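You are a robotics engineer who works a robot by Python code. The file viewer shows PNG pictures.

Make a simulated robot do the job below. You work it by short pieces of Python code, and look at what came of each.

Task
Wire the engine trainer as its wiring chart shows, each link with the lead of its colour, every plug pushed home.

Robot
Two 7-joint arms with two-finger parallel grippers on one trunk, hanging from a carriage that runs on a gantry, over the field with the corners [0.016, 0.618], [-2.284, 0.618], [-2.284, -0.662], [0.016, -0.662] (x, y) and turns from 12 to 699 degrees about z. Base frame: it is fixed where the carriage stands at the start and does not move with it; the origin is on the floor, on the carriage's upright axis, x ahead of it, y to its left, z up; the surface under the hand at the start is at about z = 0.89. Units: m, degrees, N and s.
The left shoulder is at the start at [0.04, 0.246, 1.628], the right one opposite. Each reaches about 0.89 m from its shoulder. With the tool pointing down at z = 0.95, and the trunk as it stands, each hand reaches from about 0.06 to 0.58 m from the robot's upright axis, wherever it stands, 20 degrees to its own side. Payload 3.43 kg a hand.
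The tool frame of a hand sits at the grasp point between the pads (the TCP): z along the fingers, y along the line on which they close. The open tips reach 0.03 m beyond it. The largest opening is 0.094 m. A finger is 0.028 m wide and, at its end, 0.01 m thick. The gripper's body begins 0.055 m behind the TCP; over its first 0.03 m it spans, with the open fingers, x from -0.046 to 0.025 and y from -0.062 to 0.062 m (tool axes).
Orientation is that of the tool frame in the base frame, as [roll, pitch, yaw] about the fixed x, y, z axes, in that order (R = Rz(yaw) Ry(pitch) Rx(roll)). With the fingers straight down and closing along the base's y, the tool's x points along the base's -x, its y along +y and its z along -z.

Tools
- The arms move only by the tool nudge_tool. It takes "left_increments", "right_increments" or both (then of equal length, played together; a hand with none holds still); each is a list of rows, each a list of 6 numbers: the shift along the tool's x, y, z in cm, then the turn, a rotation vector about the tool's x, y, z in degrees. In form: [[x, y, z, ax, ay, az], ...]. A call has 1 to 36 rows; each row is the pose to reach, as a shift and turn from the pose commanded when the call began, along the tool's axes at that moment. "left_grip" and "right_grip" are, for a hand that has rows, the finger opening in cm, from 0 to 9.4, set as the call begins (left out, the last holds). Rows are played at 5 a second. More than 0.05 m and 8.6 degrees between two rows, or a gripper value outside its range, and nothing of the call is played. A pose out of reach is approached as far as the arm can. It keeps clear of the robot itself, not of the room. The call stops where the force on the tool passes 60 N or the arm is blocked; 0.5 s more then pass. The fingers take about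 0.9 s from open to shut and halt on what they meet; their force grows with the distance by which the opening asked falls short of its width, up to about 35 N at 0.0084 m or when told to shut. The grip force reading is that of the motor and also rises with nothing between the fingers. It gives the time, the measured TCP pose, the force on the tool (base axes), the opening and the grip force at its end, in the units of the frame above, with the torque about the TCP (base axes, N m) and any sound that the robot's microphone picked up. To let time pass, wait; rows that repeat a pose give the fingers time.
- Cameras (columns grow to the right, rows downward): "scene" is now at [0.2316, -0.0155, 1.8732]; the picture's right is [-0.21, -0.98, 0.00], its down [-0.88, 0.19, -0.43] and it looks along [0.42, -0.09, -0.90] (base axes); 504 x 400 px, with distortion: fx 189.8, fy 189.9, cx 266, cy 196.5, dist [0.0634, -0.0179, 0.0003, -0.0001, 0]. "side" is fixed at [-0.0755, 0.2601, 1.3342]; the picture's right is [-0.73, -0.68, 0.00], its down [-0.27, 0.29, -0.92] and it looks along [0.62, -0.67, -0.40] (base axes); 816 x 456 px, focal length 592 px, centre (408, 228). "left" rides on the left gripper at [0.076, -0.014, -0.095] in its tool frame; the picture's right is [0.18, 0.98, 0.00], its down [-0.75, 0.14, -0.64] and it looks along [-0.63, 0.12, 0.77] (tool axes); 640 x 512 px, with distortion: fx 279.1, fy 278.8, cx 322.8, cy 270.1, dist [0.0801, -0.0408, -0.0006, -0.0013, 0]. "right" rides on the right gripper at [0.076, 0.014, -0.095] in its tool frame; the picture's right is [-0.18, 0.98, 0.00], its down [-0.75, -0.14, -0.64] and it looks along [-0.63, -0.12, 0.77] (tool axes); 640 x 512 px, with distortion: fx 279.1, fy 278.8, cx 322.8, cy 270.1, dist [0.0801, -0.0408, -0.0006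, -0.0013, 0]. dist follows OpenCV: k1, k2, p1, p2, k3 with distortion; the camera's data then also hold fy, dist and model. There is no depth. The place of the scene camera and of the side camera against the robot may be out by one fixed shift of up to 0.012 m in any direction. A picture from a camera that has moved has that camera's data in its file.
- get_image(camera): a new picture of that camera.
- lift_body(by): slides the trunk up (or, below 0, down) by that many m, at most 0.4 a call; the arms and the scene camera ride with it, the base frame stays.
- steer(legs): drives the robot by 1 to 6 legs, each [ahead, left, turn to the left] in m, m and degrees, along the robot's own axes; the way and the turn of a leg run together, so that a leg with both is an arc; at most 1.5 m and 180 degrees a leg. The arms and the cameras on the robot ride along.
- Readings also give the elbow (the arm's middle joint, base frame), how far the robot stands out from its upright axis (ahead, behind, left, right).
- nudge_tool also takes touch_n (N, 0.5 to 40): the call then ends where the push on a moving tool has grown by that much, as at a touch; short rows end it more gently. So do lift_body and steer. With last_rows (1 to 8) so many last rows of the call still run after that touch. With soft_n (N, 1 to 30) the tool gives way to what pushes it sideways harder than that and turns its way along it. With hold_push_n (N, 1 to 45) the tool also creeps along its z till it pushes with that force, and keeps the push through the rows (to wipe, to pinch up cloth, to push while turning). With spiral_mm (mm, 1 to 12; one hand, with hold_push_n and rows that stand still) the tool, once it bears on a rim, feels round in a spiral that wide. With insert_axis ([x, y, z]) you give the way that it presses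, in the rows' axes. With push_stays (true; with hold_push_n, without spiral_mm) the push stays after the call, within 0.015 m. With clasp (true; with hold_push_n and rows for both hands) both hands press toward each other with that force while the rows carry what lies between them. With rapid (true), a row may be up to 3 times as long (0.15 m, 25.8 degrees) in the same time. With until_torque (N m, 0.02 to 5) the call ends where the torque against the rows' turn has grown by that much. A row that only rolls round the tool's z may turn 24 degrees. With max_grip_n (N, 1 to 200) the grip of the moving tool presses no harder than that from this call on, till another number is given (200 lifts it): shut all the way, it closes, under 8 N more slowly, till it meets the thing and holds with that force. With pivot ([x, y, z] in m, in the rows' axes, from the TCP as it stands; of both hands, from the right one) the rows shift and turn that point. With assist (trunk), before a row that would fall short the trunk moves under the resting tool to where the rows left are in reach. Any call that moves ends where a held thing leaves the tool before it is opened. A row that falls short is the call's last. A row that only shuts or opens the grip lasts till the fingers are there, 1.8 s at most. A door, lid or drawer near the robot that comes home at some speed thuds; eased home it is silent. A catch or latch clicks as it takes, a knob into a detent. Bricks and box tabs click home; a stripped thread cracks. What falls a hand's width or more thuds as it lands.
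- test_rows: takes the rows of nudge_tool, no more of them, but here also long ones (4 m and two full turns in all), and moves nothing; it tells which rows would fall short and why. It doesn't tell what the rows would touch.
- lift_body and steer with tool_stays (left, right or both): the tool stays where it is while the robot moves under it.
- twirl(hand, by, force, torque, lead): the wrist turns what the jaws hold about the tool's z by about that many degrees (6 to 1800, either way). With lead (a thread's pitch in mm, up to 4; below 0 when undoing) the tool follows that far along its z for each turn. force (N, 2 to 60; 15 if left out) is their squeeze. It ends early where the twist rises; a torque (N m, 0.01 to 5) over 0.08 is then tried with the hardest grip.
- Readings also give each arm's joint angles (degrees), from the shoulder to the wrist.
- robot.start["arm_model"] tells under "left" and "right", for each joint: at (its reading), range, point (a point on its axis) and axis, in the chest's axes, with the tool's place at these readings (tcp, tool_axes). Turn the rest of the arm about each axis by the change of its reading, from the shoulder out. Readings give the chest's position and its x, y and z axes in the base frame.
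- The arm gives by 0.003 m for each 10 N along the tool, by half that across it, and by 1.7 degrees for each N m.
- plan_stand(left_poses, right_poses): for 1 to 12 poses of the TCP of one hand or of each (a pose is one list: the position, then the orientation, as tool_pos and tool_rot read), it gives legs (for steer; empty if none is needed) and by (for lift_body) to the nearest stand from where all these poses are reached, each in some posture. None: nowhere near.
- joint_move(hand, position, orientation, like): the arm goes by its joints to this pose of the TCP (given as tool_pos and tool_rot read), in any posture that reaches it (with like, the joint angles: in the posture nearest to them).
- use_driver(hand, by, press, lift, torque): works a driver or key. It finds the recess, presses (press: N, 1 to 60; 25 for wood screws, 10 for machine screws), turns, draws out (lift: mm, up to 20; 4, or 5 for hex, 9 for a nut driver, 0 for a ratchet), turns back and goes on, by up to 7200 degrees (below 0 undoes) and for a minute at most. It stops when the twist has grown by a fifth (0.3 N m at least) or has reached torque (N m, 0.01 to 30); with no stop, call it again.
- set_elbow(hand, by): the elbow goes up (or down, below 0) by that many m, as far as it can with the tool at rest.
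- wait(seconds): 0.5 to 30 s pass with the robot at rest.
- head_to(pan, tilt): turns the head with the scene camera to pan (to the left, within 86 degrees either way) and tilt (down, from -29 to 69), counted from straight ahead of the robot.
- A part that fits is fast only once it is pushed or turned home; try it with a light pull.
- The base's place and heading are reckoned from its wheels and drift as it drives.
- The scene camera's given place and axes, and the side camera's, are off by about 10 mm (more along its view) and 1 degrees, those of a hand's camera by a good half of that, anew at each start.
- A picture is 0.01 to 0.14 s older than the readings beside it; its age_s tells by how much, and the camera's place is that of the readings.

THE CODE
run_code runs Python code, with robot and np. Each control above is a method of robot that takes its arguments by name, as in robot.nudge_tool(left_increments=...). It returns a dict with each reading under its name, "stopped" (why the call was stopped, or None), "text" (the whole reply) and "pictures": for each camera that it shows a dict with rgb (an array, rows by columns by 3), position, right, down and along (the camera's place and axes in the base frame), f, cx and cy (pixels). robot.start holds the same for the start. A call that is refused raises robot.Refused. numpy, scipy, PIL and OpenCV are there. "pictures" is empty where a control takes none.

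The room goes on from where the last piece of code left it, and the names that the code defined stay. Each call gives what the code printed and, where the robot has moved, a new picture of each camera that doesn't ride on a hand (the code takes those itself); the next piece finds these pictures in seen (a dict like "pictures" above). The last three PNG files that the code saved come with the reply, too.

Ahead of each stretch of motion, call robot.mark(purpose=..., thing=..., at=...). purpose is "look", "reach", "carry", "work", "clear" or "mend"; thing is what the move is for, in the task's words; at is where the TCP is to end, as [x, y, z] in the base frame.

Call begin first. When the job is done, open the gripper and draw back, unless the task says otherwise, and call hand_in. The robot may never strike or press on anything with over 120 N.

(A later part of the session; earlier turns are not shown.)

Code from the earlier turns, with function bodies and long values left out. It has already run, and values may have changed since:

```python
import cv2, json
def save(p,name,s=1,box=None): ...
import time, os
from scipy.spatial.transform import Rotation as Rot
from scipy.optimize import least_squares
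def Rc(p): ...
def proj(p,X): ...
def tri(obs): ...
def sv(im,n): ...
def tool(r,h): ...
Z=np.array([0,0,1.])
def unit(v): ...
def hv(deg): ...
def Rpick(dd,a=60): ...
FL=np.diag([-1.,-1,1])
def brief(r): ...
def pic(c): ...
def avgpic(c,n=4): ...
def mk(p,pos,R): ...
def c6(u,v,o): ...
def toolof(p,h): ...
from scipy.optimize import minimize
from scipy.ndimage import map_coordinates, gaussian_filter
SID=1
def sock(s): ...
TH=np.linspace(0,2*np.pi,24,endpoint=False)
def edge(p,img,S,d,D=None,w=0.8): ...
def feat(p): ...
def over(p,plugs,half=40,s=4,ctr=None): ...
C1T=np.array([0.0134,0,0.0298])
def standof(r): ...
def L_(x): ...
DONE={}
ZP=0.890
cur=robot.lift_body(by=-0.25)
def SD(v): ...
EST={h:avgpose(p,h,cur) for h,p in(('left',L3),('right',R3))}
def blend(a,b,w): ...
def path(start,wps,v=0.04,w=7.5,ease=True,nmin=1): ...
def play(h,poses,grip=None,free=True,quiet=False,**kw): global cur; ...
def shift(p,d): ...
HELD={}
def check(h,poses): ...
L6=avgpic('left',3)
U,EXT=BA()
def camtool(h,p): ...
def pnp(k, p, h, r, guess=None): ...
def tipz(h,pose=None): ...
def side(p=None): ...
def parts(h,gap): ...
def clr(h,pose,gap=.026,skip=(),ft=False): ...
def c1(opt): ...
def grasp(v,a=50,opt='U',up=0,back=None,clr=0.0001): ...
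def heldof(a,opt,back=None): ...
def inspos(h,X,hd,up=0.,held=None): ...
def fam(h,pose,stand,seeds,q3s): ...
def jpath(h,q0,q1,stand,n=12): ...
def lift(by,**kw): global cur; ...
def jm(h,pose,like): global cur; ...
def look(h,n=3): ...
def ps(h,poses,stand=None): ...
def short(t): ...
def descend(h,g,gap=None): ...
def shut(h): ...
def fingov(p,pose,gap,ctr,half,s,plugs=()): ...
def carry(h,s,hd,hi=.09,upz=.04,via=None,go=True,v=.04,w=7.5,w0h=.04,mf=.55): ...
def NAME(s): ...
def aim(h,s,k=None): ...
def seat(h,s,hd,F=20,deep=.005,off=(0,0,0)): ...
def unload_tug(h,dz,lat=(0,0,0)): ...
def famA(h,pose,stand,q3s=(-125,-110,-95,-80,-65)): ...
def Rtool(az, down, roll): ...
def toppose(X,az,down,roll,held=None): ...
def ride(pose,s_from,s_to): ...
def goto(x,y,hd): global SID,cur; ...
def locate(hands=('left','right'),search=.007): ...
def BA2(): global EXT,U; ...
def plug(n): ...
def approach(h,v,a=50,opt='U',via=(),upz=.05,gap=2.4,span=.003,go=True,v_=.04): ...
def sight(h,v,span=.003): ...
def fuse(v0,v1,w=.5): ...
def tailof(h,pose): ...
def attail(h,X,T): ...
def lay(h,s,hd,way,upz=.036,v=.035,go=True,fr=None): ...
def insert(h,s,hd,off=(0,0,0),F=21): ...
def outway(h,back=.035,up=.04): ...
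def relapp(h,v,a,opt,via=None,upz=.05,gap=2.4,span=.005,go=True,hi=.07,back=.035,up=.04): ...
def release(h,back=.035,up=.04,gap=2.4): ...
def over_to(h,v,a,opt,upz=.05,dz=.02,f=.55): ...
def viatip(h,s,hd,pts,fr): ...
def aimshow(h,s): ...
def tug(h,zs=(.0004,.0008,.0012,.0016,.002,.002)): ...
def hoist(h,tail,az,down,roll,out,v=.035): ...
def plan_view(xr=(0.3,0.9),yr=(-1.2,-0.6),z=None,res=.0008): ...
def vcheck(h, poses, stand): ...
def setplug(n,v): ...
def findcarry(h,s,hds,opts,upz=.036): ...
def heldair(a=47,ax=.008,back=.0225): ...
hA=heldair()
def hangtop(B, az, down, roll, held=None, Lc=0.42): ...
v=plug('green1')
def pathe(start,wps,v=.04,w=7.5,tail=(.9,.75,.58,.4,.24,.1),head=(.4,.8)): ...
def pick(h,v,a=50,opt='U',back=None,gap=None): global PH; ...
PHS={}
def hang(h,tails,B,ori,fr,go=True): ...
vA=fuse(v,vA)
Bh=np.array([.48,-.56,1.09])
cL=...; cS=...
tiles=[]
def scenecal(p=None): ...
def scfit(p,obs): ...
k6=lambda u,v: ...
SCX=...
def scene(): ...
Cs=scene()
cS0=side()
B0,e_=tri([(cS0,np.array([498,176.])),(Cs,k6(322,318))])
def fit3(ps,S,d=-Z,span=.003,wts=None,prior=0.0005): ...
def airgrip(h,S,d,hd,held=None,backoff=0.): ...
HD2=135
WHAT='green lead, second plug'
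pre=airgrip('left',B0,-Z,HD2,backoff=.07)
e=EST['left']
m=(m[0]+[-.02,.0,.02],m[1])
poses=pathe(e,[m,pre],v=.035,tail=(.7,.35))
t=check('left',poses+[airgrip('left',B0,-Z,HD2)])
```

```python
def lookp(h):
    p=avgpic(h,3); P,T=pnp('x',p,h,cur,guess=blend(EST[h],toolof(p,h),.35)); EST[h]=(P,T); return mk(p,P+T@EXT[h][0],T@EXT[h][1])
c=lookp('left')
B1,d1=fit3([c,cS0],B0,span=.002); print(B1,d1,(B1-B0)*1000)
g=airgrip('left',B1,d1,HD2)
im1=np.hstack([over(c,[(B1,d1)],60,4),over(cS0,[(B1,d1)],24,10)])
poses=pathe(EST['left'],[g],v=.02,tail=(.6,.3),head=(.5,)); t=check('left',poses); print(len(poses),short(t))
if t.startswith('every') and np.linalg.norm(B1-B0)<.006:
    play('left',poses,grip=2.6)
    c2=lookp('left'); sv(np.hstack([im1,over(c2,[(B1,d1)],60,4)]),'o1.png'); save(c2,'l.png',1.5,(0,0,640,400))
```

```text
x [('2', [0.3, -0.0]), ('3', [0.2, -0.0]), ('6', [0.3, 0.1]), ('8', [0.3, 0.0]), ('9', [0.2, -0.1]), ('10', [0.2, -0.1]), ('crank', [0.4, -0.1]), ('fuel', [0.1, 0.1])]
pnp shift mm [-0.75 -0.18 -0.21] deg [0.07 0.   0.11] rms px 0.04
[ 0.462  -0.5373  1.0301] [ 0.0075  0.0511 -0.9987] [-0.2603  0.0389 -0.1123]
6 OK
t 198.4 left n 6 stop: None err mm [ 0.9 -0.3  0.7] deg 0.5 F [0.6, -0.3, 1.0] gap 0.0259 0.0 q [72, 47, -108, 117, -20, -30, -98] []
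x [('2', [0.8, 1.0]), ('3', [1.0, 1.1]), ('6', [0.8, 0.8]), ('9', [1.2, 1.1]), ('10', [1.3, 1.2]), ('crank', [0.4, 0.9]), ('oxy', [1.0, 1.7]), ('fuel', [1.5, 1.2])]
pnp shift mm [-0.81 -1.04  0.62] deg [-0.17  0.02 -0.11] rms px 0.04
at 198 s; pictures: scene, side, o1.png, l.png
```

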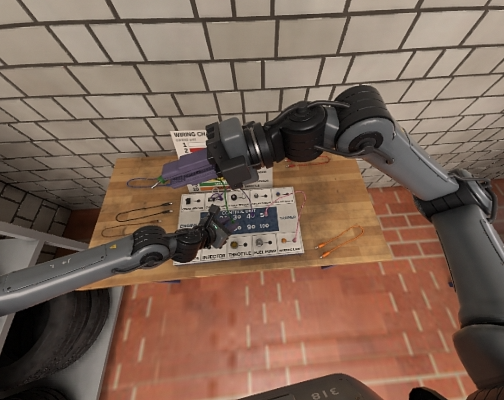

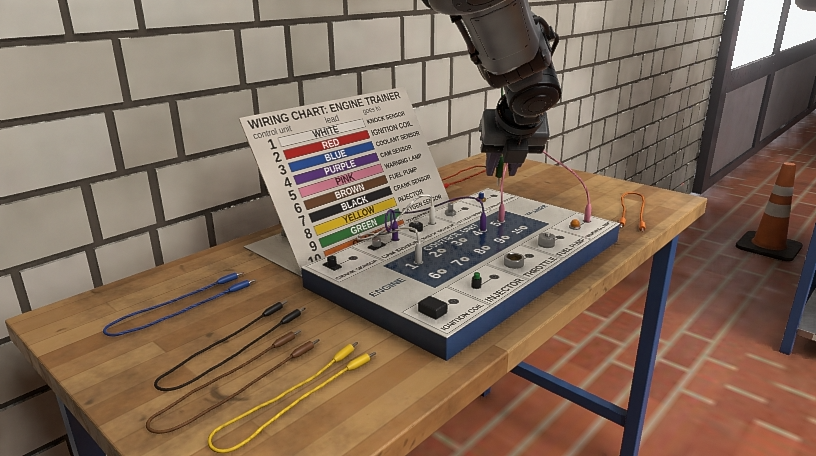

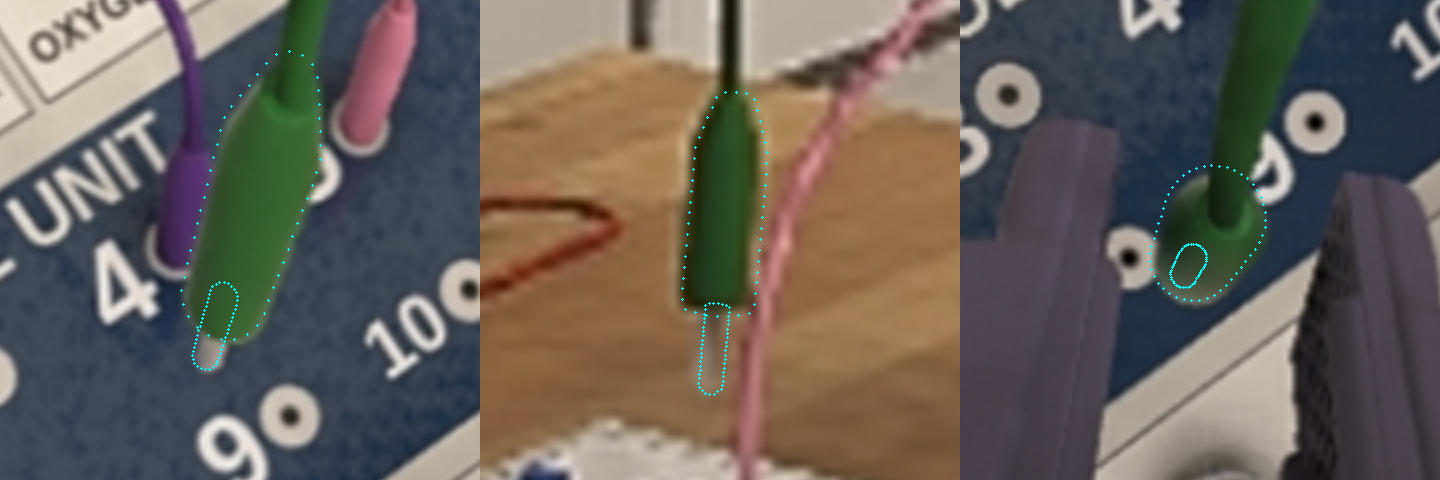

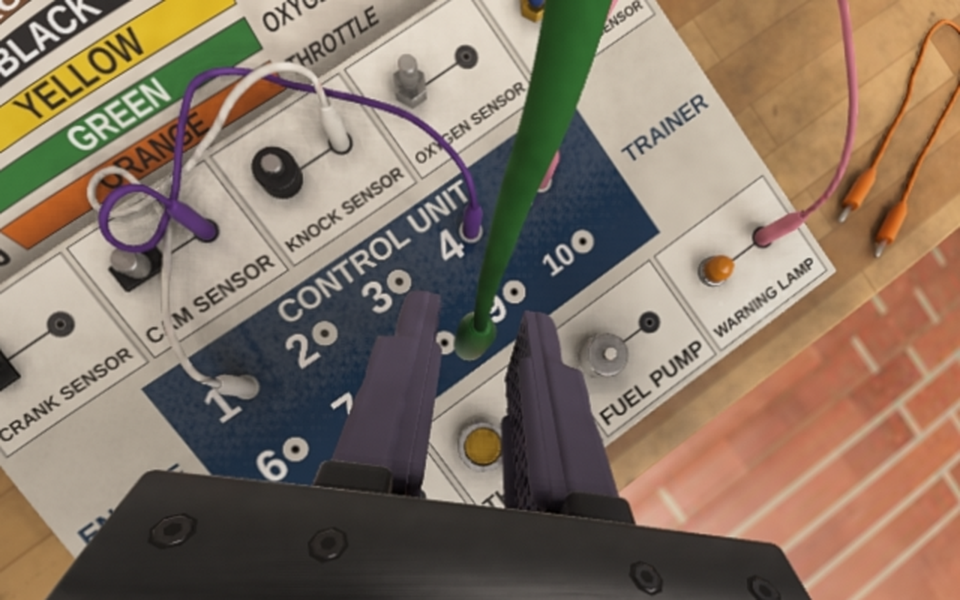

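```python
P,T=EST['left']; Sg=T.T@(B1-P); dg=T.T@d1; print(Sg,dg,hA)
e=EST['left']; play('left',[shift(e,[0,0,.0001])],grip=0)
HELD['left']=(np.array([Sg[0],0,Sg[2]]),unit([dg[0],0,dg[2]]))
pl=avgpic('left',4); PHS['left']=pl; cS=side()
def zoomheld(h,p,held=None,half=26,s=12):
    S,d=held or HELD[h]; c=camtool(h,p); ctr=S-.02*d
    q=dict(c); q['rgb']=(255*(c['rgb']/255.)**.65).astype(np.uint8)
    im=over(q,[],half,s,ctr); o=np.round(proj(c,ctr)[0]).astype(int)-half
    a=np.array([0,1.,0]); b=np.cross(d,a)
    for ss,r,col in((-.036,.003,(255,255,0)),(-.027,.006,(0,255,255)),(0,.006,(255,0,255))):
        for u in (proj(c,S+ss*d+r*(np.outer(np.cos(TH),a)+np.outer(np.sin(TH),b)))-o)*s+(s-1)/2: cv2.circle(im,tuple(np.round(u).astype(int)),2,col,-1)
    return im
P,T=EST['left']
sv(np.hstack([zoomheld('left',pl),zoomheld('left',L6,heldof(50,'U',.0199)),fingov(cS,(P,T),.01,B1,26,12,[(P+T@HELD['left'][0],T@HELD['left'][1])])]),'o1.png')
```

```text
[-0.0088 -0.0012  0.0408] [-0.6847 -0.0062  0.7288] (array([-0.0078,  0.    ,  0.0408]), array([-0.682 ,  0.    ,  0.7314]))
t 199.1 left n 1 stop: None err mm [ 0.9  0.8 -0.1] deg 0.2 F [-0.5, -0.4, -0.1] gap 0.0104 35.2 q [72, 47, -108, 117, -20, -30, -98] []
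at 199 s; pictures: scene, side, o1.png
```

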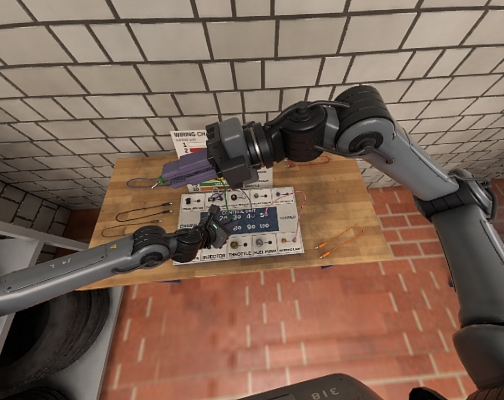

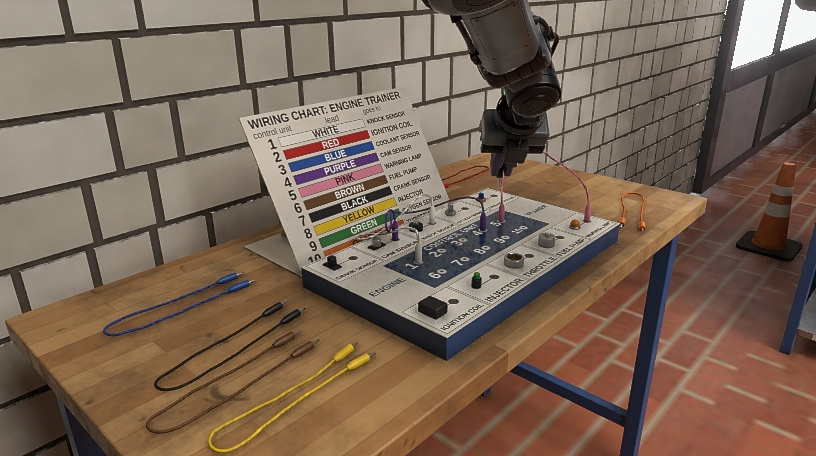

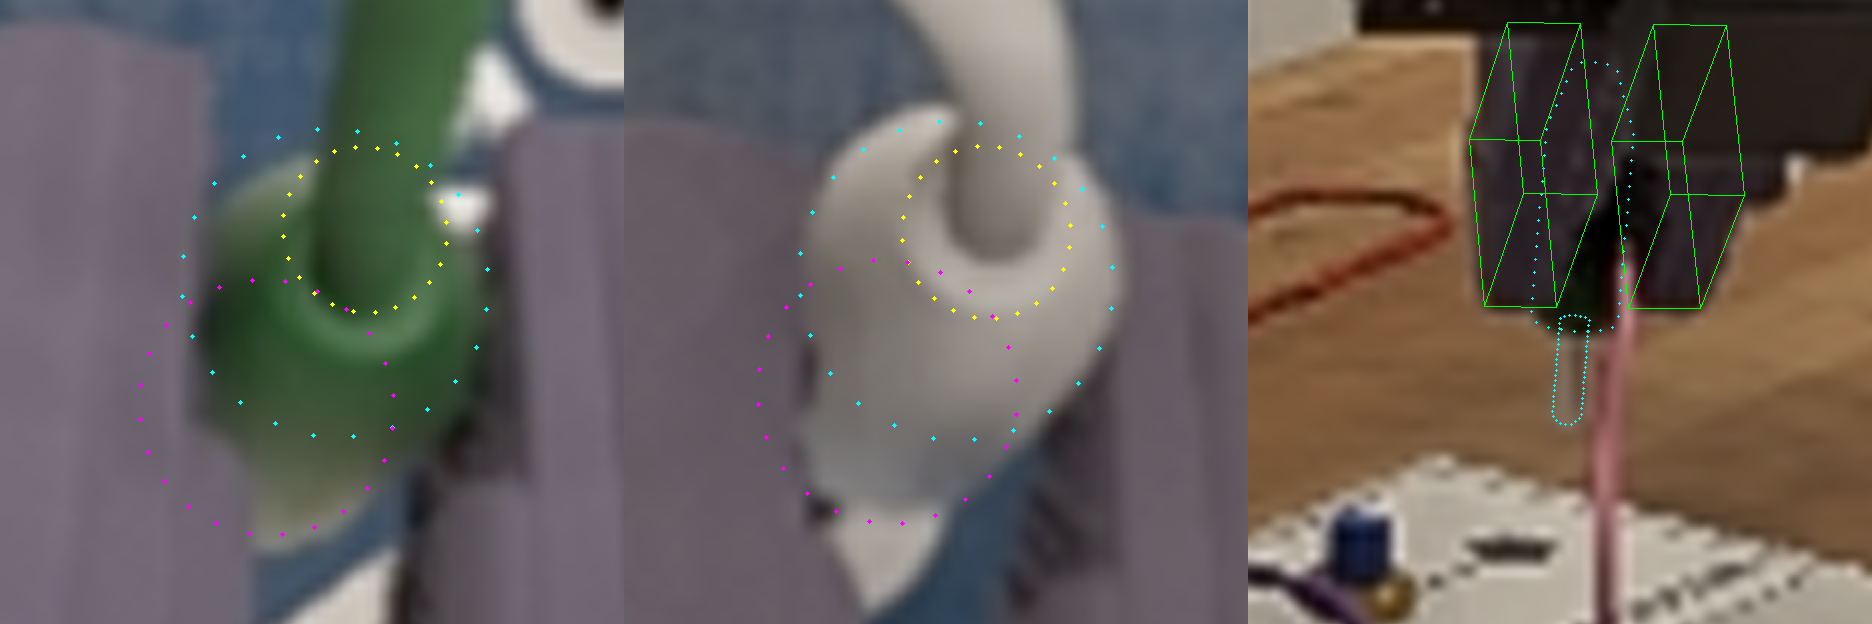

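```python
def deeper(h,mm,tilt=0.,along=0.):
    S,d=HELD[h]; upv=np.array([-d[2],0,d[0]]); upv*=np.sign(-upv[0]); d2=unit(d+np.radians(tilt)*upv)
    HELD[h]=(S+mm/1000*upv+along/1000*d,d2)
deeper('left',1.6,0,-.6)
def down(h,s,hd,way,upz=.036,go=True,v=.04,other=None):
    X=sock(s); X[2]=ZP; tg=inspos(h,X,hd,upz); e=EST[h]
    poses=path(e,[attail(h,w,Rtool(*o) if o is not None else tg[1]) for w,o in way]+[tg],v=v,w=7.5)
    t=check(h,poses[:35]+[inspos(h,X,hd,0)]); cl=np.array([clr(h,p,.01) for p in poses])
    o='left' if h=='right' else 'right'; tb=tailof(o,EST[o]); ob=np.vstack(parts(o,.01))[::7]@EST[o][1].T+EST[o][0]; hb=np.vstack(parts(h,.01))[::7]
    dmin=min(np.linalg.norm((hb@T.T+P)[:,None]-ob[None],axis=2).min() for P,T in poses)
    print(len(poses),short(t),'hand clear',cl.min(0),'to other hand',round(dmin,3),'span',np.round([np.linalg.norm(tailof(h,p)-tb) for p in poses[::2]],2))
    if go and t.startswith('every') and cl.min()>3 and dmin>.03:
        robot.mark(purpose='carry',thing=WHAT+' to '+NAME(s),at=L_(tg[0])); play(h,poses); return True
def aimshow(h,s):
    p,w=aim(h,s); cS=side()
    sv(np.hstack([zoomheld(h,PHS[h],s=9),zoomheld(h,p,s=9),over(cS,[w],26,9)]),'o1.png'); save(p,'r.png',2,(0,0,640,400)); save(cS,'s.png',3,(300,60,660,330))
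    return p
WHAT='green lead, first plug'
print(tailof('right',EST['right']),clr('right',inspos('right',sock('oxy'),207,0),.024))
if down('right','oxy',207,[((.44,-.61,1.35),(82,30,135)),((.53,-.68,1.19),(50,48,175)),((.62,-.675,1.05),None)]): p=aimshow('right','oxy')
```

```text
[ 0.4248 -0.51    1.4527] [2, 20, 117]
21 OK hand clear [ 25  54 152] to other hand 0.122 span [0.39 0.37 0.35 0.32 0.29 0.24 0.21 0.19 0.2  0.22 0.24]
t 203.8 right n 21 stop: None err mm [-1.3  0.9  0.3] deg 0.5 F [-0.8, 0.0, -0.5] gap 0.01 35.2 q [50, 32, -85, 81, -19, -35, -96] []
x [('2', [0.7, 1.1]), ('3', [0.7, 0.8]), ('7', [0.3, 1.0]), ('cool', [1.8, -0.3])]
pnp shift mm [-2.03  0.05 -0.9 ] deg [-0.04  0.02  0.01] rms px 0.06
tip - socket mm [-2.9  0.1 20.8] lean deg 0.3
at 204 s; pictures: scene, side, o1.png, r.png, s.png
```

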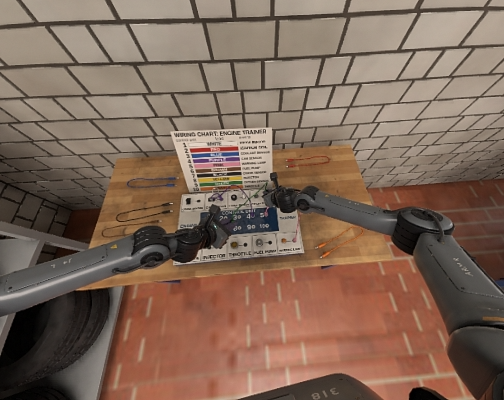

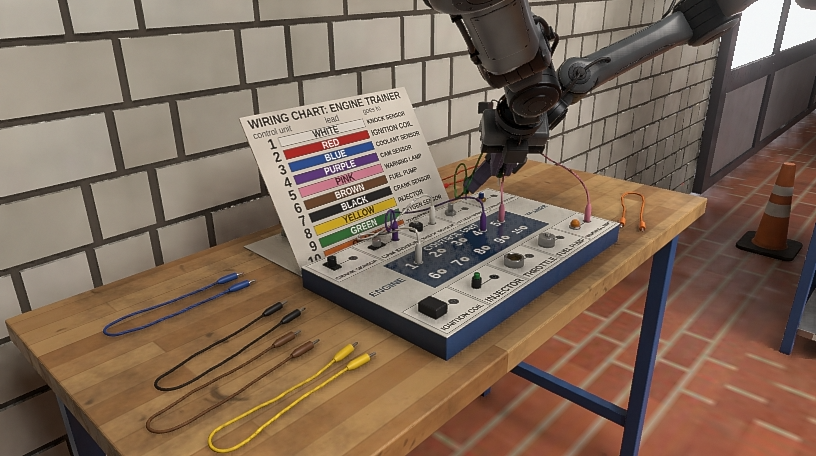

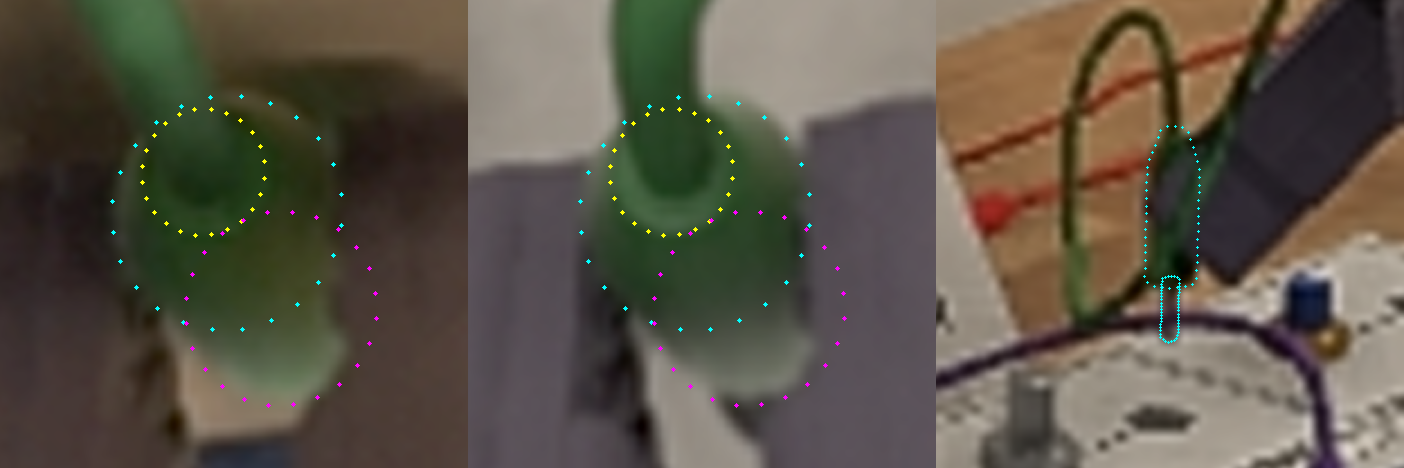

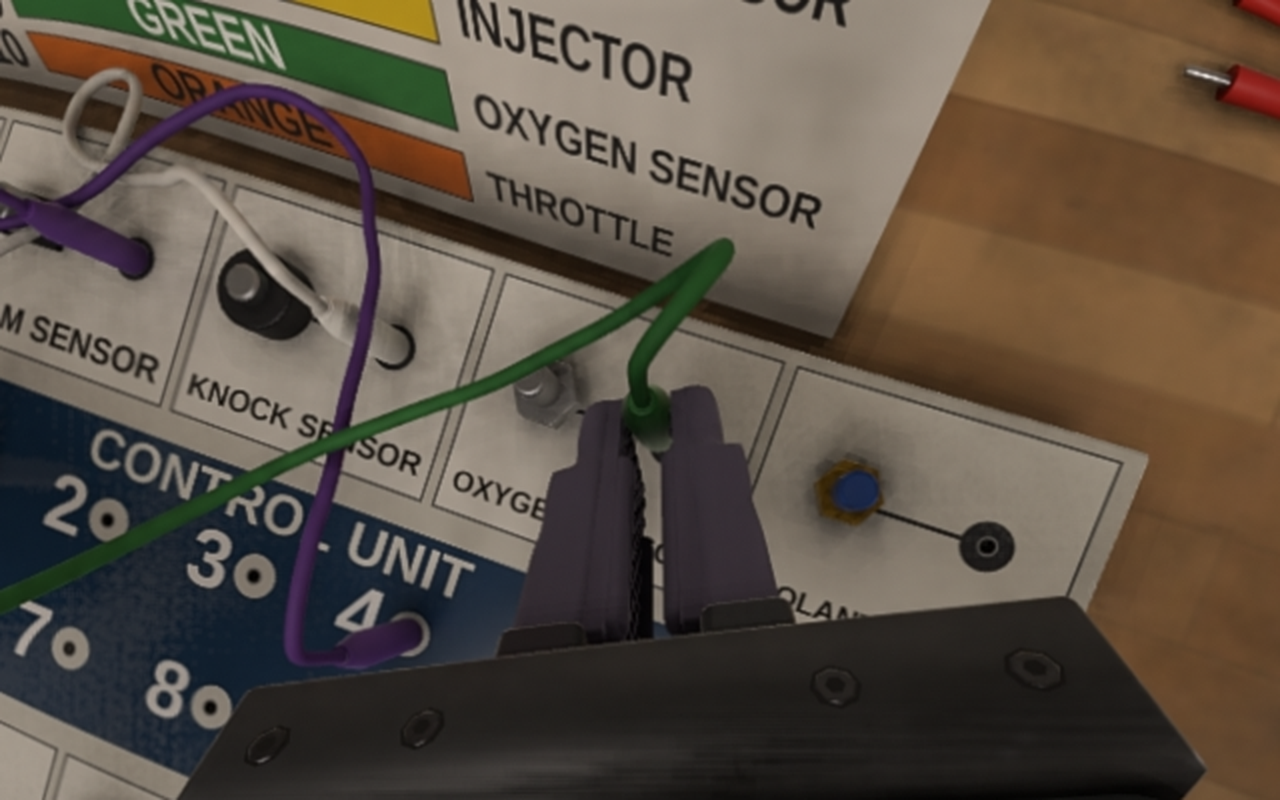

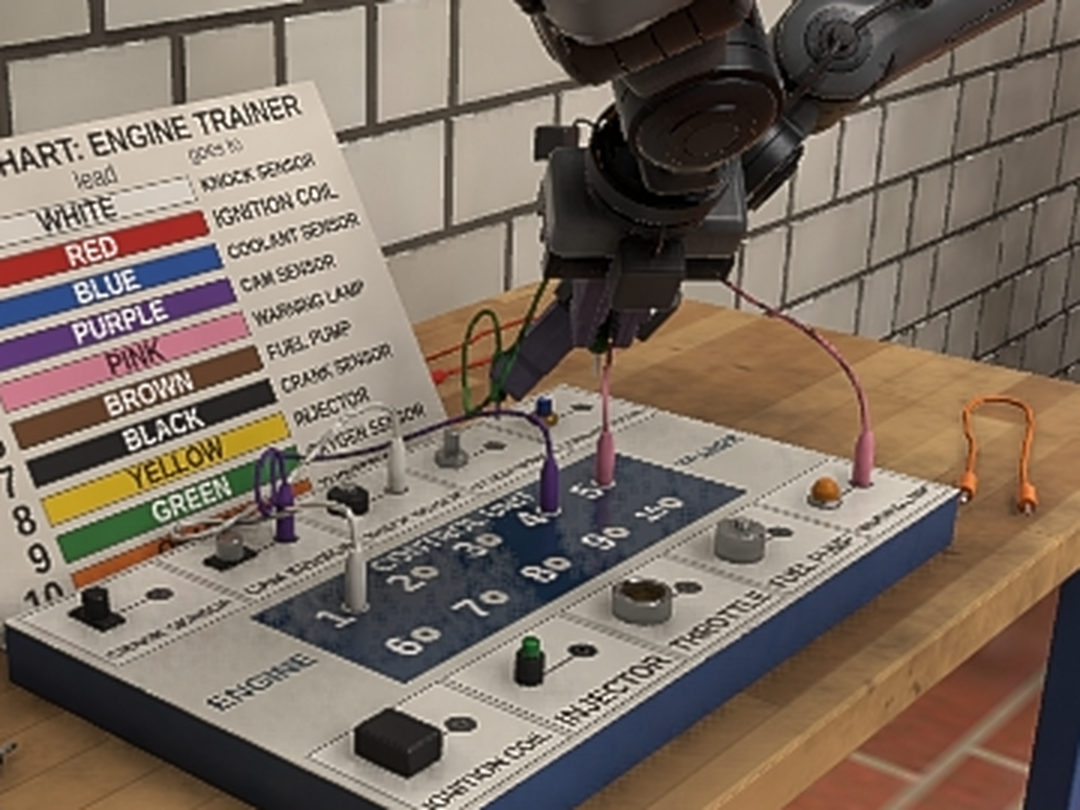

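```python
ok=insert('right','oxy',207); print(ok)
save(avgpic('left',2),'l.png',2,(0,0,640,400))
```

```text
t 205.2 right n 4 stop: None err mm [1.9 0.1 1.1] deg 0.4 F [0.9, -0.2, -0.4] gap 0.01 35.1 q [49, 30, -86, 77, -16, -33, -98] []
t 209.6 press: stopped in row 3 (right hand): it sank and bears again, or is held from two sides; the commanded pose is now the measured one F [2.0, 0.5, 0.1] tq [0.02, -0.04, -0.02] gap 0.01 shoulder mm 1.2 {'left_mean force': [0.04, -0.02, 0.15], 'right_mean force': [-2.57, -0.91, 8.29], 'the right tool went since the first touch': [-0.0017, -0.0001, -0.0162], 'heard': 'snap', 'stopped in row 3 (right hand)': 'it sank and bears again, or is held from two sides; the commanded pose is now the measured one'}
x []
seated: shoulder - socket mm [2.1 0.6 0.9] in tool y 0.43
t 211.0 tug: stopped in row 5 ( F [1.7, 0.1, -0.2] shoulder mm 1.2 None None
True
at 211 s; pictures: scene, side, l.png
```

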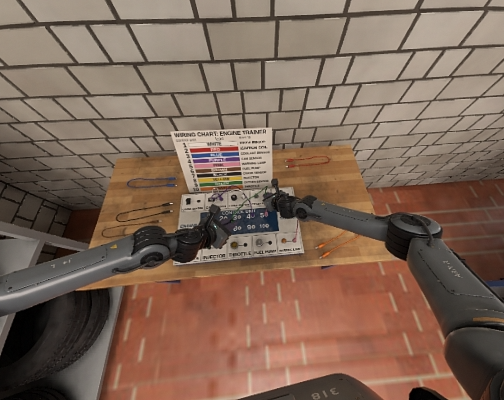

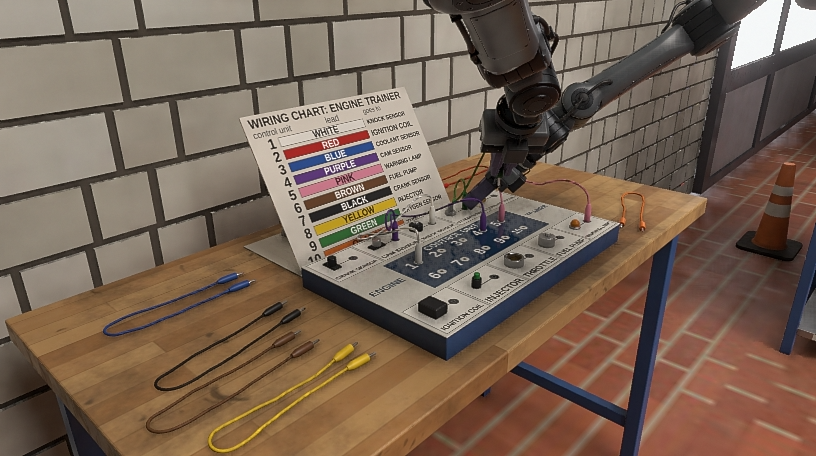

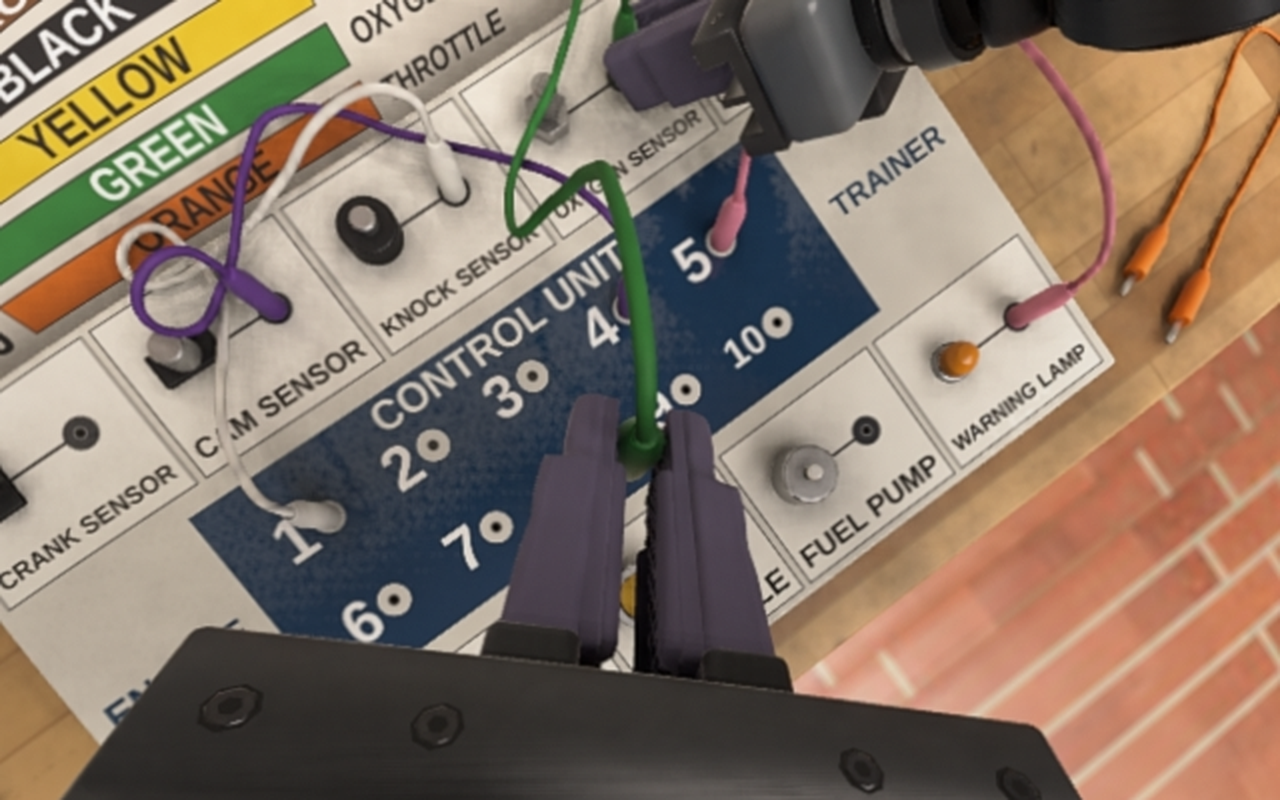

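```python
def release(h,back=.035,up=.04,gap=2.4,extra=()):
    poses=[EST[h]]*3+path(EST[h],outway(h,back,up)+list(extra),v=.035,ease=bool(extra))
    t=check(h,poses[3:]); 
    if not t.startswith('every'): print(short(t)); return False
    robot.mark(purpose='clear',thing='plug pushed home',at=L_(poses[-1][0])); play(h,poses,grip=gap); return True
T=EST['right'][1]
release('right',up=.06,extra=[(np.array([.55,-.80,1.14]),blend((0*Z,T),(0*Z,Rpick(70,40)@FL),.5)[1]),(np.array([.56,-.88,1.17]),Rpick(70,40)@FL)])
WHAT='green lead, second plug'
print(clr('left',inspos('left',sock('9'),158,0),.024))
if down('left','9',158,[((.482,-.60,1.03),None)]): p=aimshow('left','9')
```

```text
t 217.3 right n 28 stop: None err mm [-2.1 -0.2 -0.4] deg 0.2 F [0.0, -0.5, 0.8] gap 0.0238 0.1 q [39, 62, -36, 99, -69, 5, 50] []
[3, 29, 125]
7 OK hand clear [ 37  64 161] to other hand 0.275 span [0.36 0.32 0.32 0.34]
t 219.1 left n 7 stop: None err mm [ 0.9  0.9 -0.7] deg 0.2 F [-0.2, -0.3, 0.2] gap 0.0104 34.9 q [59, 25, -112, 97, -2, -50, -88] []
x [('2', [0.4, 0.6]), ('3', [0.5, 0.7]), ('7', [0.5, 0.6]), ('8', [0.6, 0.7]), ('10', [0.8, 0.8]), ('fuel', [0.8, 0.8])]
pnp shift mm [-0.42 -0.44 -0.  ] deg [ 0.05 -0.06 -0.02] rms px 0.04
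tip - socket mm [-0.1 -0.  21.1] lean deg 0.2
at 219 s; pictures: scene, side, o1.png, r.png, s.png
```

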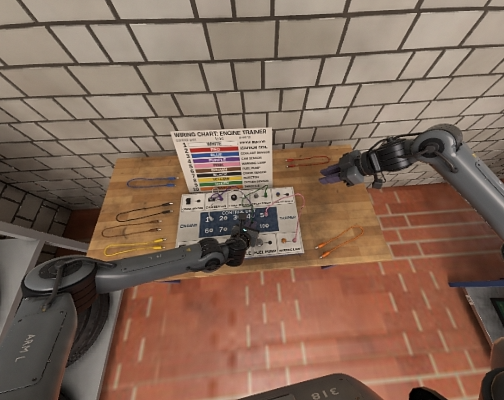

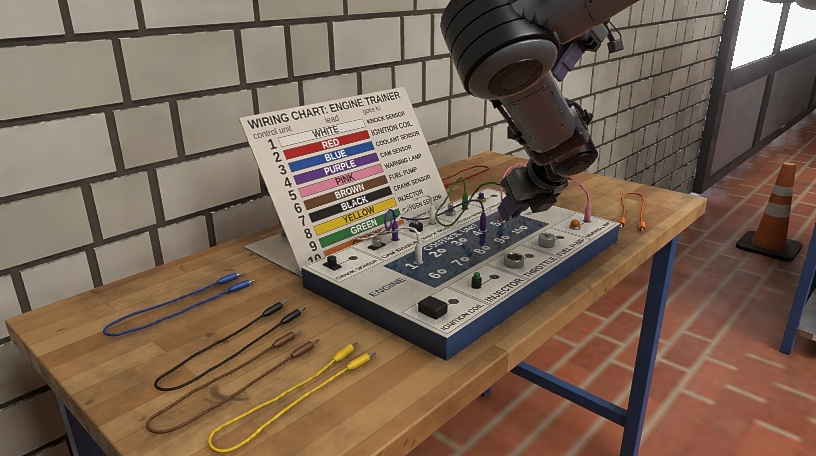

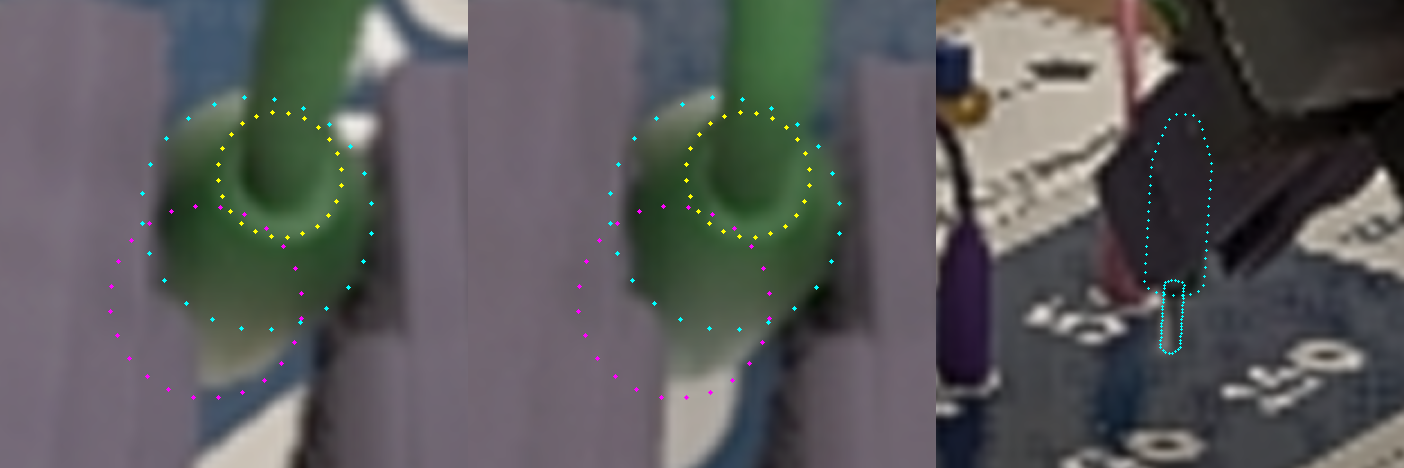

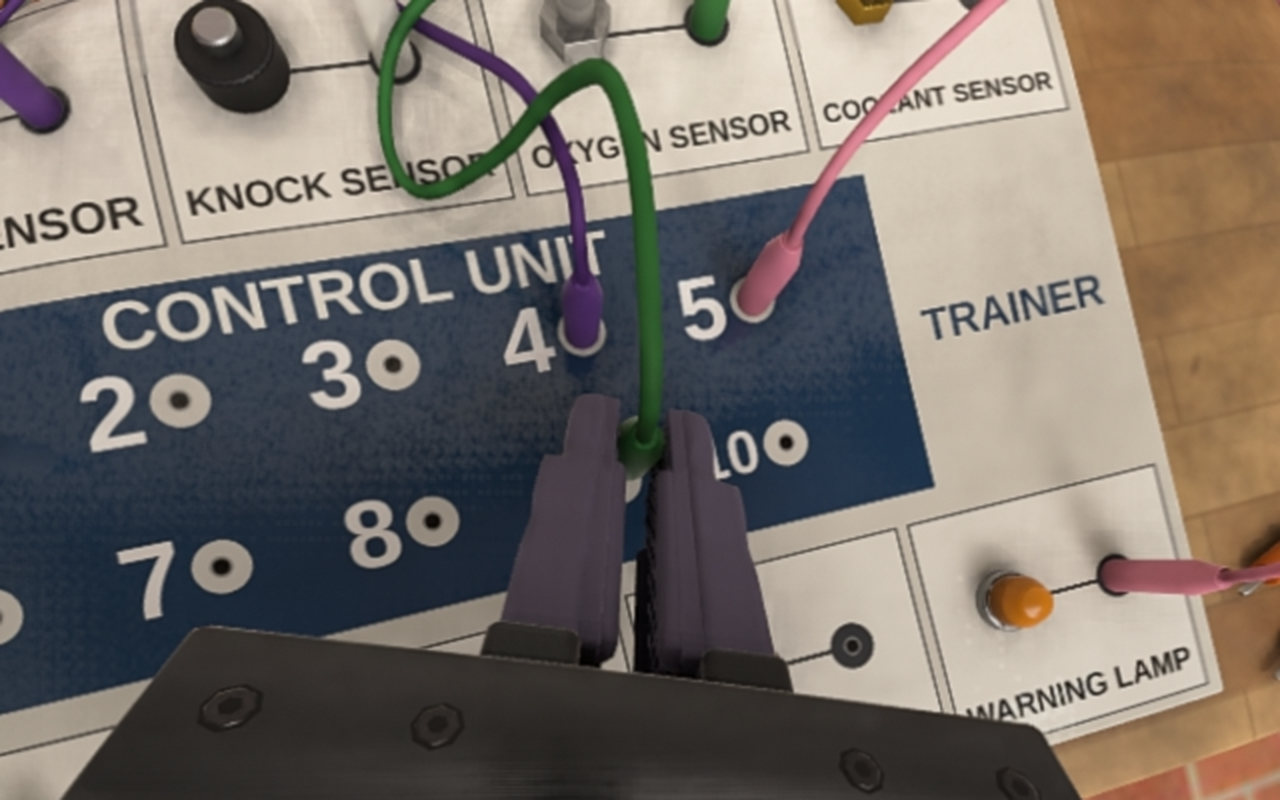

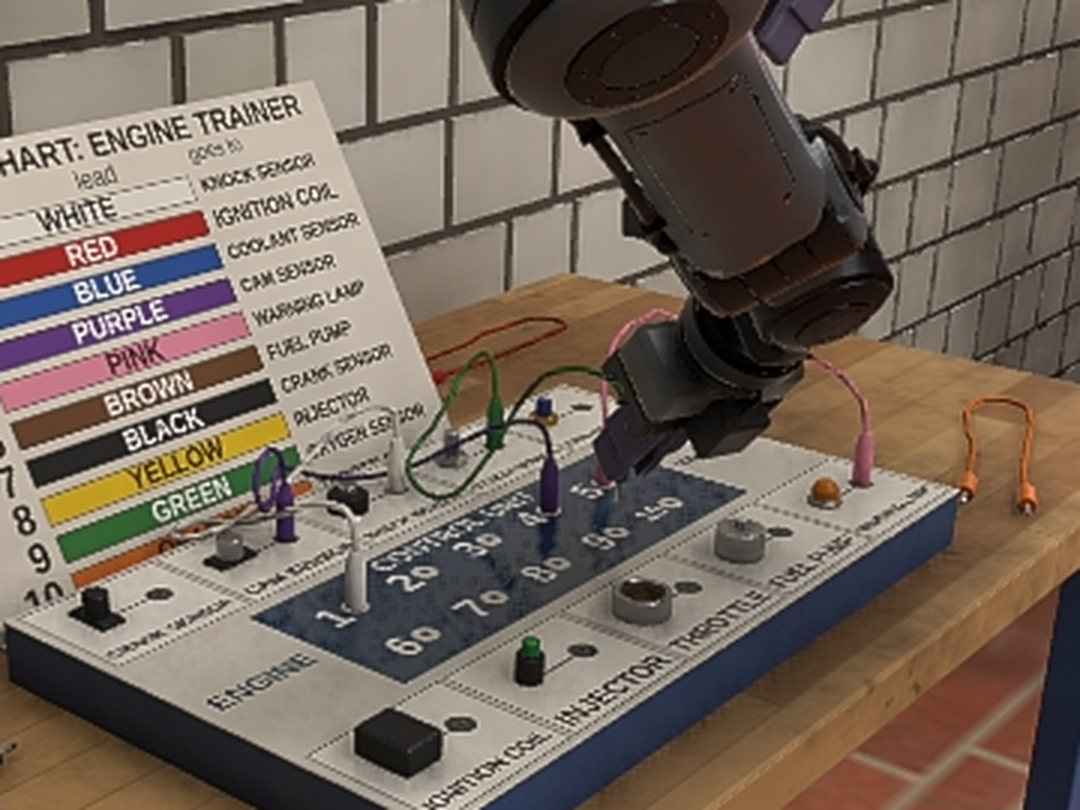

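```python
ok=insert('left','9',158); print(ok)
v=plug('red0'); print(v,clr('right',grasp(v)))
for a in(50,45):
  for z in(1.2,1.28,1.35):
    print(a,z,[(hd,int(m),np.round(q).astype(int).tolist()) for hd in(30,42,54) for m,q,_ in [fam('right',grasp(v,a),(.012,-.66,z,hd),[[55,60,0,40,-10,70,40]],(-125,-110,-95,-80))]])
```

```text
t 220.6 left n 4 stop: None err mm [ 0.  -0.2  0.6] deg 0.3 F [-0.5, -0.8, 0.2] gap 0.0104 35.0 q [58, 24, -114, 94, 0, -48, -89] []
t 223.7 press: stopped in row 3 (left hand): it sank and bears again, or is held from two sides; the commanded pose is now the measured one F [2.3, 0.9, 0.2] tq [0.08, -0.02, 0.05] gap 0.0104 shoulder mm -0.4 {'left_mean force': [-1.86, 1.3, 7.99], 'right_mean force': [-0.05, 0.07, 0.06], 'the left tool went since the first touch': [-0.0008, 0.0004, -0.0144], 'heard': 'snap', 'stopped in row 3 (left hand)': 'it sank and bears again, or is held from two sides; the commanded pose is now the measured one'}
x [('2', [1.2, 0.5]), ('3', [1.3, 0.6]), ('7', [1.4, 0.5]), ('8', [1.5, 0.6]), ('10', [1.7, 0.9]), ('fuel', [1.9, 0.8])]
pnp shift mm [-1.66 -0.64  0.38] deg [-0.03 -0.04 -0.1 ] rms px 0.05
seated: shoulder - socket mm [-0.9  0.4 -0.3] in tool y -0.06
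t 225.1 tug: NO STOP F [2.8, 1.5, -0.2] shoulder mm -0.4 None None
False
[ 0.8167 -0.8142 91.7542] [90, 46, 18]
50 1.2 [(30, 22, [78, 52, -125, 26, 3, 77, 71]), (42, 31, [77, 70, -110, 33, -42, 72, 30]), (54, 41, [19, 89, -80, 44, 39, 70, 94])]
50 1.28 [(30, -99, [0, 0, 0, 0, 0, 0, 0]), (42, -99, [0, 0, 0, 0, 0, 0, 0]), (54, -99, [0, 0, 0, 0, 0, 0, 0])]
50 1.35 [(30, -99, [0, 0, 0, 0, 0, 0, 0]), (42, -99, [0, 0, 0, 0, 0, 0, 0]), (54, -99, [0, 0, 0, 0, 0, 0, 0])]
45 1.2 [(30, 22, [82, 49, -125, 25, -26, 74, 48]), (42, 24, [79, 65, -110, 26, -58, 69, 17]), (54, 49, [38, 94, -80, 53, -20, 66, 47])]
45 1.28 [(30, -99, [0, 0, 0, 0, 0, 0, 0]), (42, 26, [63, 65, -110, 29, -17, 71, 47]), (54, 38, [23, 83, -80, 40, 11, 68, 68])]
45 1.35 [(30, -99, [0, 0, 0, 0, 0, 0, 0]), (42, -99, [0, 0, 0, 0, 0, 0, 0]), (54, -99, [0, 0, 0, 0, 0, 0, 0])]
at 225 s; pictures: scene, side
```

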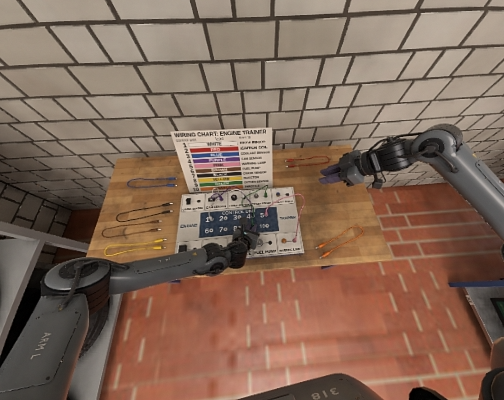

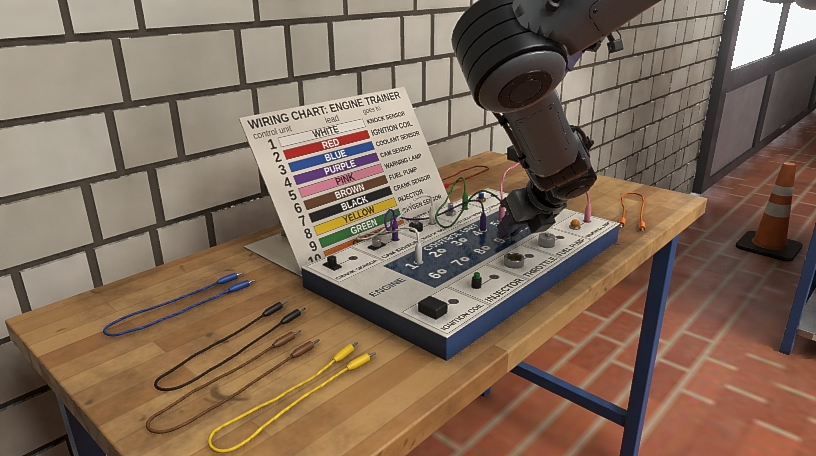

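```python
print(cur['text'])
```

```text
clock: 225.1
left_tool_pos: [0.4671, -0.5964, 0.9245]
left_tool_rot: [-179.8, -43.9, -21.7]
left_wrist_force: [2.8, 1.5, -0.2]
left_torque: [0.1, -0.03, 0.01]
left_finger_gap: 0.0104
left_grasp_force: 35.0
left_joint angles: [56.2, 22.6, -115.6, 91.2, 4.0, -47.2, -89.7]
left_elbow: [0.2726, -0.2574, 1.2708]
right_tool_pos: [0.5583, -0.8796, 1.17]
right_tool_rot: [-179.9, 40.3, -109.8]
right_wrist_force: [-0.7, 0.7, -0.7]
right_torque: [0.0, 0.01, 0.03]
right_finger_gap: 0.0238
right_grasp_force: 0.0
right_joint angles: [39.1, 61.5, -35.8, 98.6, -68.6, 5.2, 49.5]
right_elbow: [0.2379, -1.1501, 1.3425]
left joints allow a turn about the tool's z of: [120.0, -260.0]
trunk travel left (down, up): [-0.615, 0.166]
robot x, y, heading: [0.0105, -0.6354, 5.7]
stands out: [0.555, 0.094, 0.429, 0.615]
chest position: [0.0115, -0.6398, 1.461]
chest axes: [[0.9945, 0.105, 0.0003], [-0.105, 0.9945, 0.0001], [-0.0003, -0.0002, 1.0]]
head pan, tilt: [-12.2, 64.4]
at 225 s; pictures: none, as the robot has not moved
```

```python
DONE['9']='green'
def tug(h,zs=(.0004,.0008,.0012,.0016,.002,.002,.002,.002)):
    e=EST[h]; z0=tipz(h)
    play(h,[shift(e,[0,0,z]) for z in zs],touch_n=3,free=False,quiet=True)
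    print('t',cur['clock'],'tug:',(cur['stopped'] or 'NO STOP')[:18],'F',cur[h+'_wrist_force'],'rose mm',round((tipz(h)-z0)*1000,1),cur.get(h+'_mean force'),cur.get('heard'))
def goto(x,y,hd,**kw):
    global cur,SID
    s=standof(cur); turn=hd-s[3]; d=np.array([x-s[0],y-s[1],0]); th=np.radians(turn)
    k=(th/2)/np.sin(th/2) if abs(th)>1e-4 else 1
    leg=[float(k*d@hv(s[3]+turn/2)),float(k*d@hv(s[3]+turn/2+90)),float(turn)]
    cur=robot.steer(legs=[leg],**kw); U[('s',SID+1)]=U[('s',SID)].copy(); SID+=1
    for h in EST: EST[h]=tool(cur,h)
    print('t',cur['clock'],'steer',np.round(leg,3),cur['stopped'],np.round(standof(cur),4),cur['robot x, y, heading'])
sRed=(.012,-.658,1.23,46); aR=47
print(fam('right',grasp(plug('red0'),aR),sRed,[[55,60,0,40,-10,70,40]],(-125,-110,-95,-80)))
T=inspos('left',sock('9'),150,0)[1]
if release('left',up=.06,extra=[(np.array([.43,-.44,1.21]),Rtool(-25,35,170))]):
    WHAT='red lead, first plug'
    robot.mark(purpose='reach',thing=WHAT,at=L_(grasp(plug('red0'),aR)[0]))
    goto(*sRed[:2],sRed[3],tool_stays='right'); brief(cur)
```

```text
(np.float64(37.0), array([  71.0709,   77.2841, -110.    ,   40.4825,  -28.4791,   68.3109,   39.7922]), array([[ 0.1644, -0.7495,  1.23  ],
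       [ 0.2169, -0.8003,  1.23  ],
       [ 0.303 , -0.8539,  1.2227],
       [ 0.5154, -0.9575,  1.1864],
       [ 0.775 , -0.9719,  1.0703],
       [ 0.822 , -0.9873,  1.0098],
       [ 0.8208, -0.9471,  0.9723]]))
t 229.1 left n 15 stop: None err mm [0.  1.  2.5] deg 0.4 F [0.2, 0.1, 0.7] gap 0.0246 0.0 q [79, 71, -103, 140, -16, -40, -97] []
t 235.2 steer [-0.008 -0.017 39.973] None [ 0.0107 -0.6584  1.4639 46.3857] [0.0126, -0.6571, 46.3]
t 235.2 stopped: None
  left [0.199, -0.2336, 1.211] [-166.8, -53.8, -1.3] F [0.1, 0.9, -0.7] gap 0.0246 0.1 q [78.7, 70.7, -103.3, 139.6, -15.9, -40.3, -97.6]
  right [0.5597, -0.8773, 1.1694] [-179.7, 40.2, -109.1] F [-0.4, -0.2, -0.1] gap 0.0238 0.1 q [20.7, 129.1, -92.4, 123.1, 19.1, 21.5, 71.4]
  base [0.0126, -0.6571, 46.3] [0.0107, -0.6584, 1.4639]
at 235 s; pictures: scene, side
```

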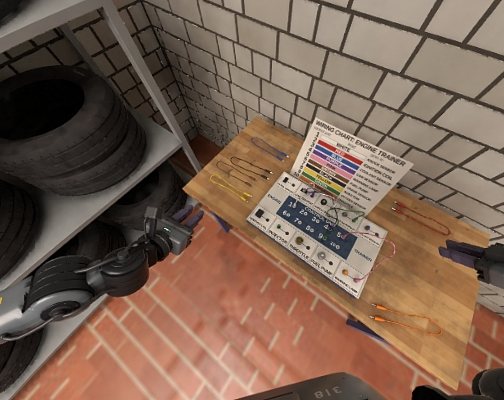

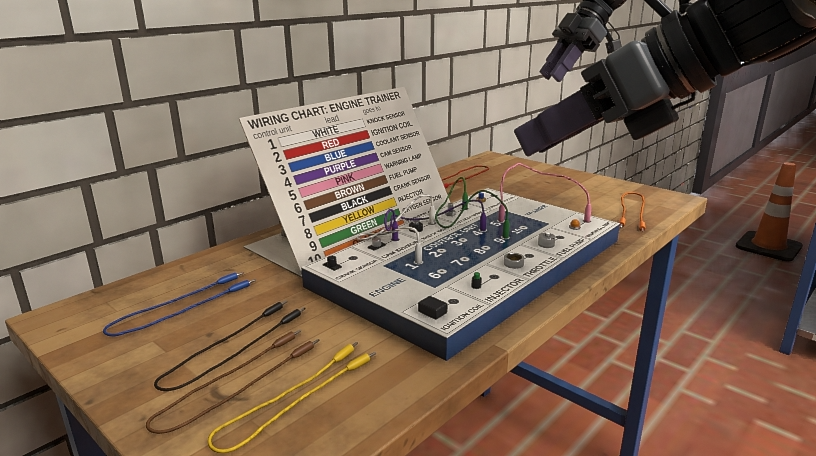

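```python
names=['pic','avgpic','save','sv','side','scene','look','lookp','ortho','plan_view','tri','proj','fitplug','setplug','fit3','over','zoomheld','fingov','locate','BA2','pnp','sight','fuse','aim','aimshow','grasp','heldof','inspos','Rtool','toppose','hangtop','airgrip','attail','tailof','path','pathe','blend','shift','ride','clr','sdf','check','short','vcheck','ik3','fam','famA','jpath','standof','findcarry','play','lift','goto','approach','over_to','pick','hang','hoist','lay','down','carry','deeper','insert','seat','tug','release','brief','plug','sock']
brief(cur)
cS=side(); cC=scene(); cr=look('right'); cl_=look('left')
save(cS,'s.png',1.5); save(cC,'c.png',2); sv(np.hstack([cl_['rgb'],cr['rgb']]),'r.png')
```

```text
t 235.2 stopped: None
  left [0.199, -0.2336, 1.211] [-166.8, -53.8, -1.3] F [0.1, 0.9, -0.7] gap 0.0246 0.1 q [78.7, 70.7, -103.3, 139.6, -15.9, -40.3, -97.6]
  right [0.5597, -0.8773, 1.1694] [-179.7, 40.2, -109.1] F [-0.4, -0.2, -0.1] gap 0.0238 0.1 q [20.7, 129.1, -92.4, 123.1, 19.1, 21.5, 71.4]
  base [0.0126, -0.6571, 46.3] [0.0107, -0.6584, 1.4639]
at 235 s; pictures: s.png, c.png, r.png
```

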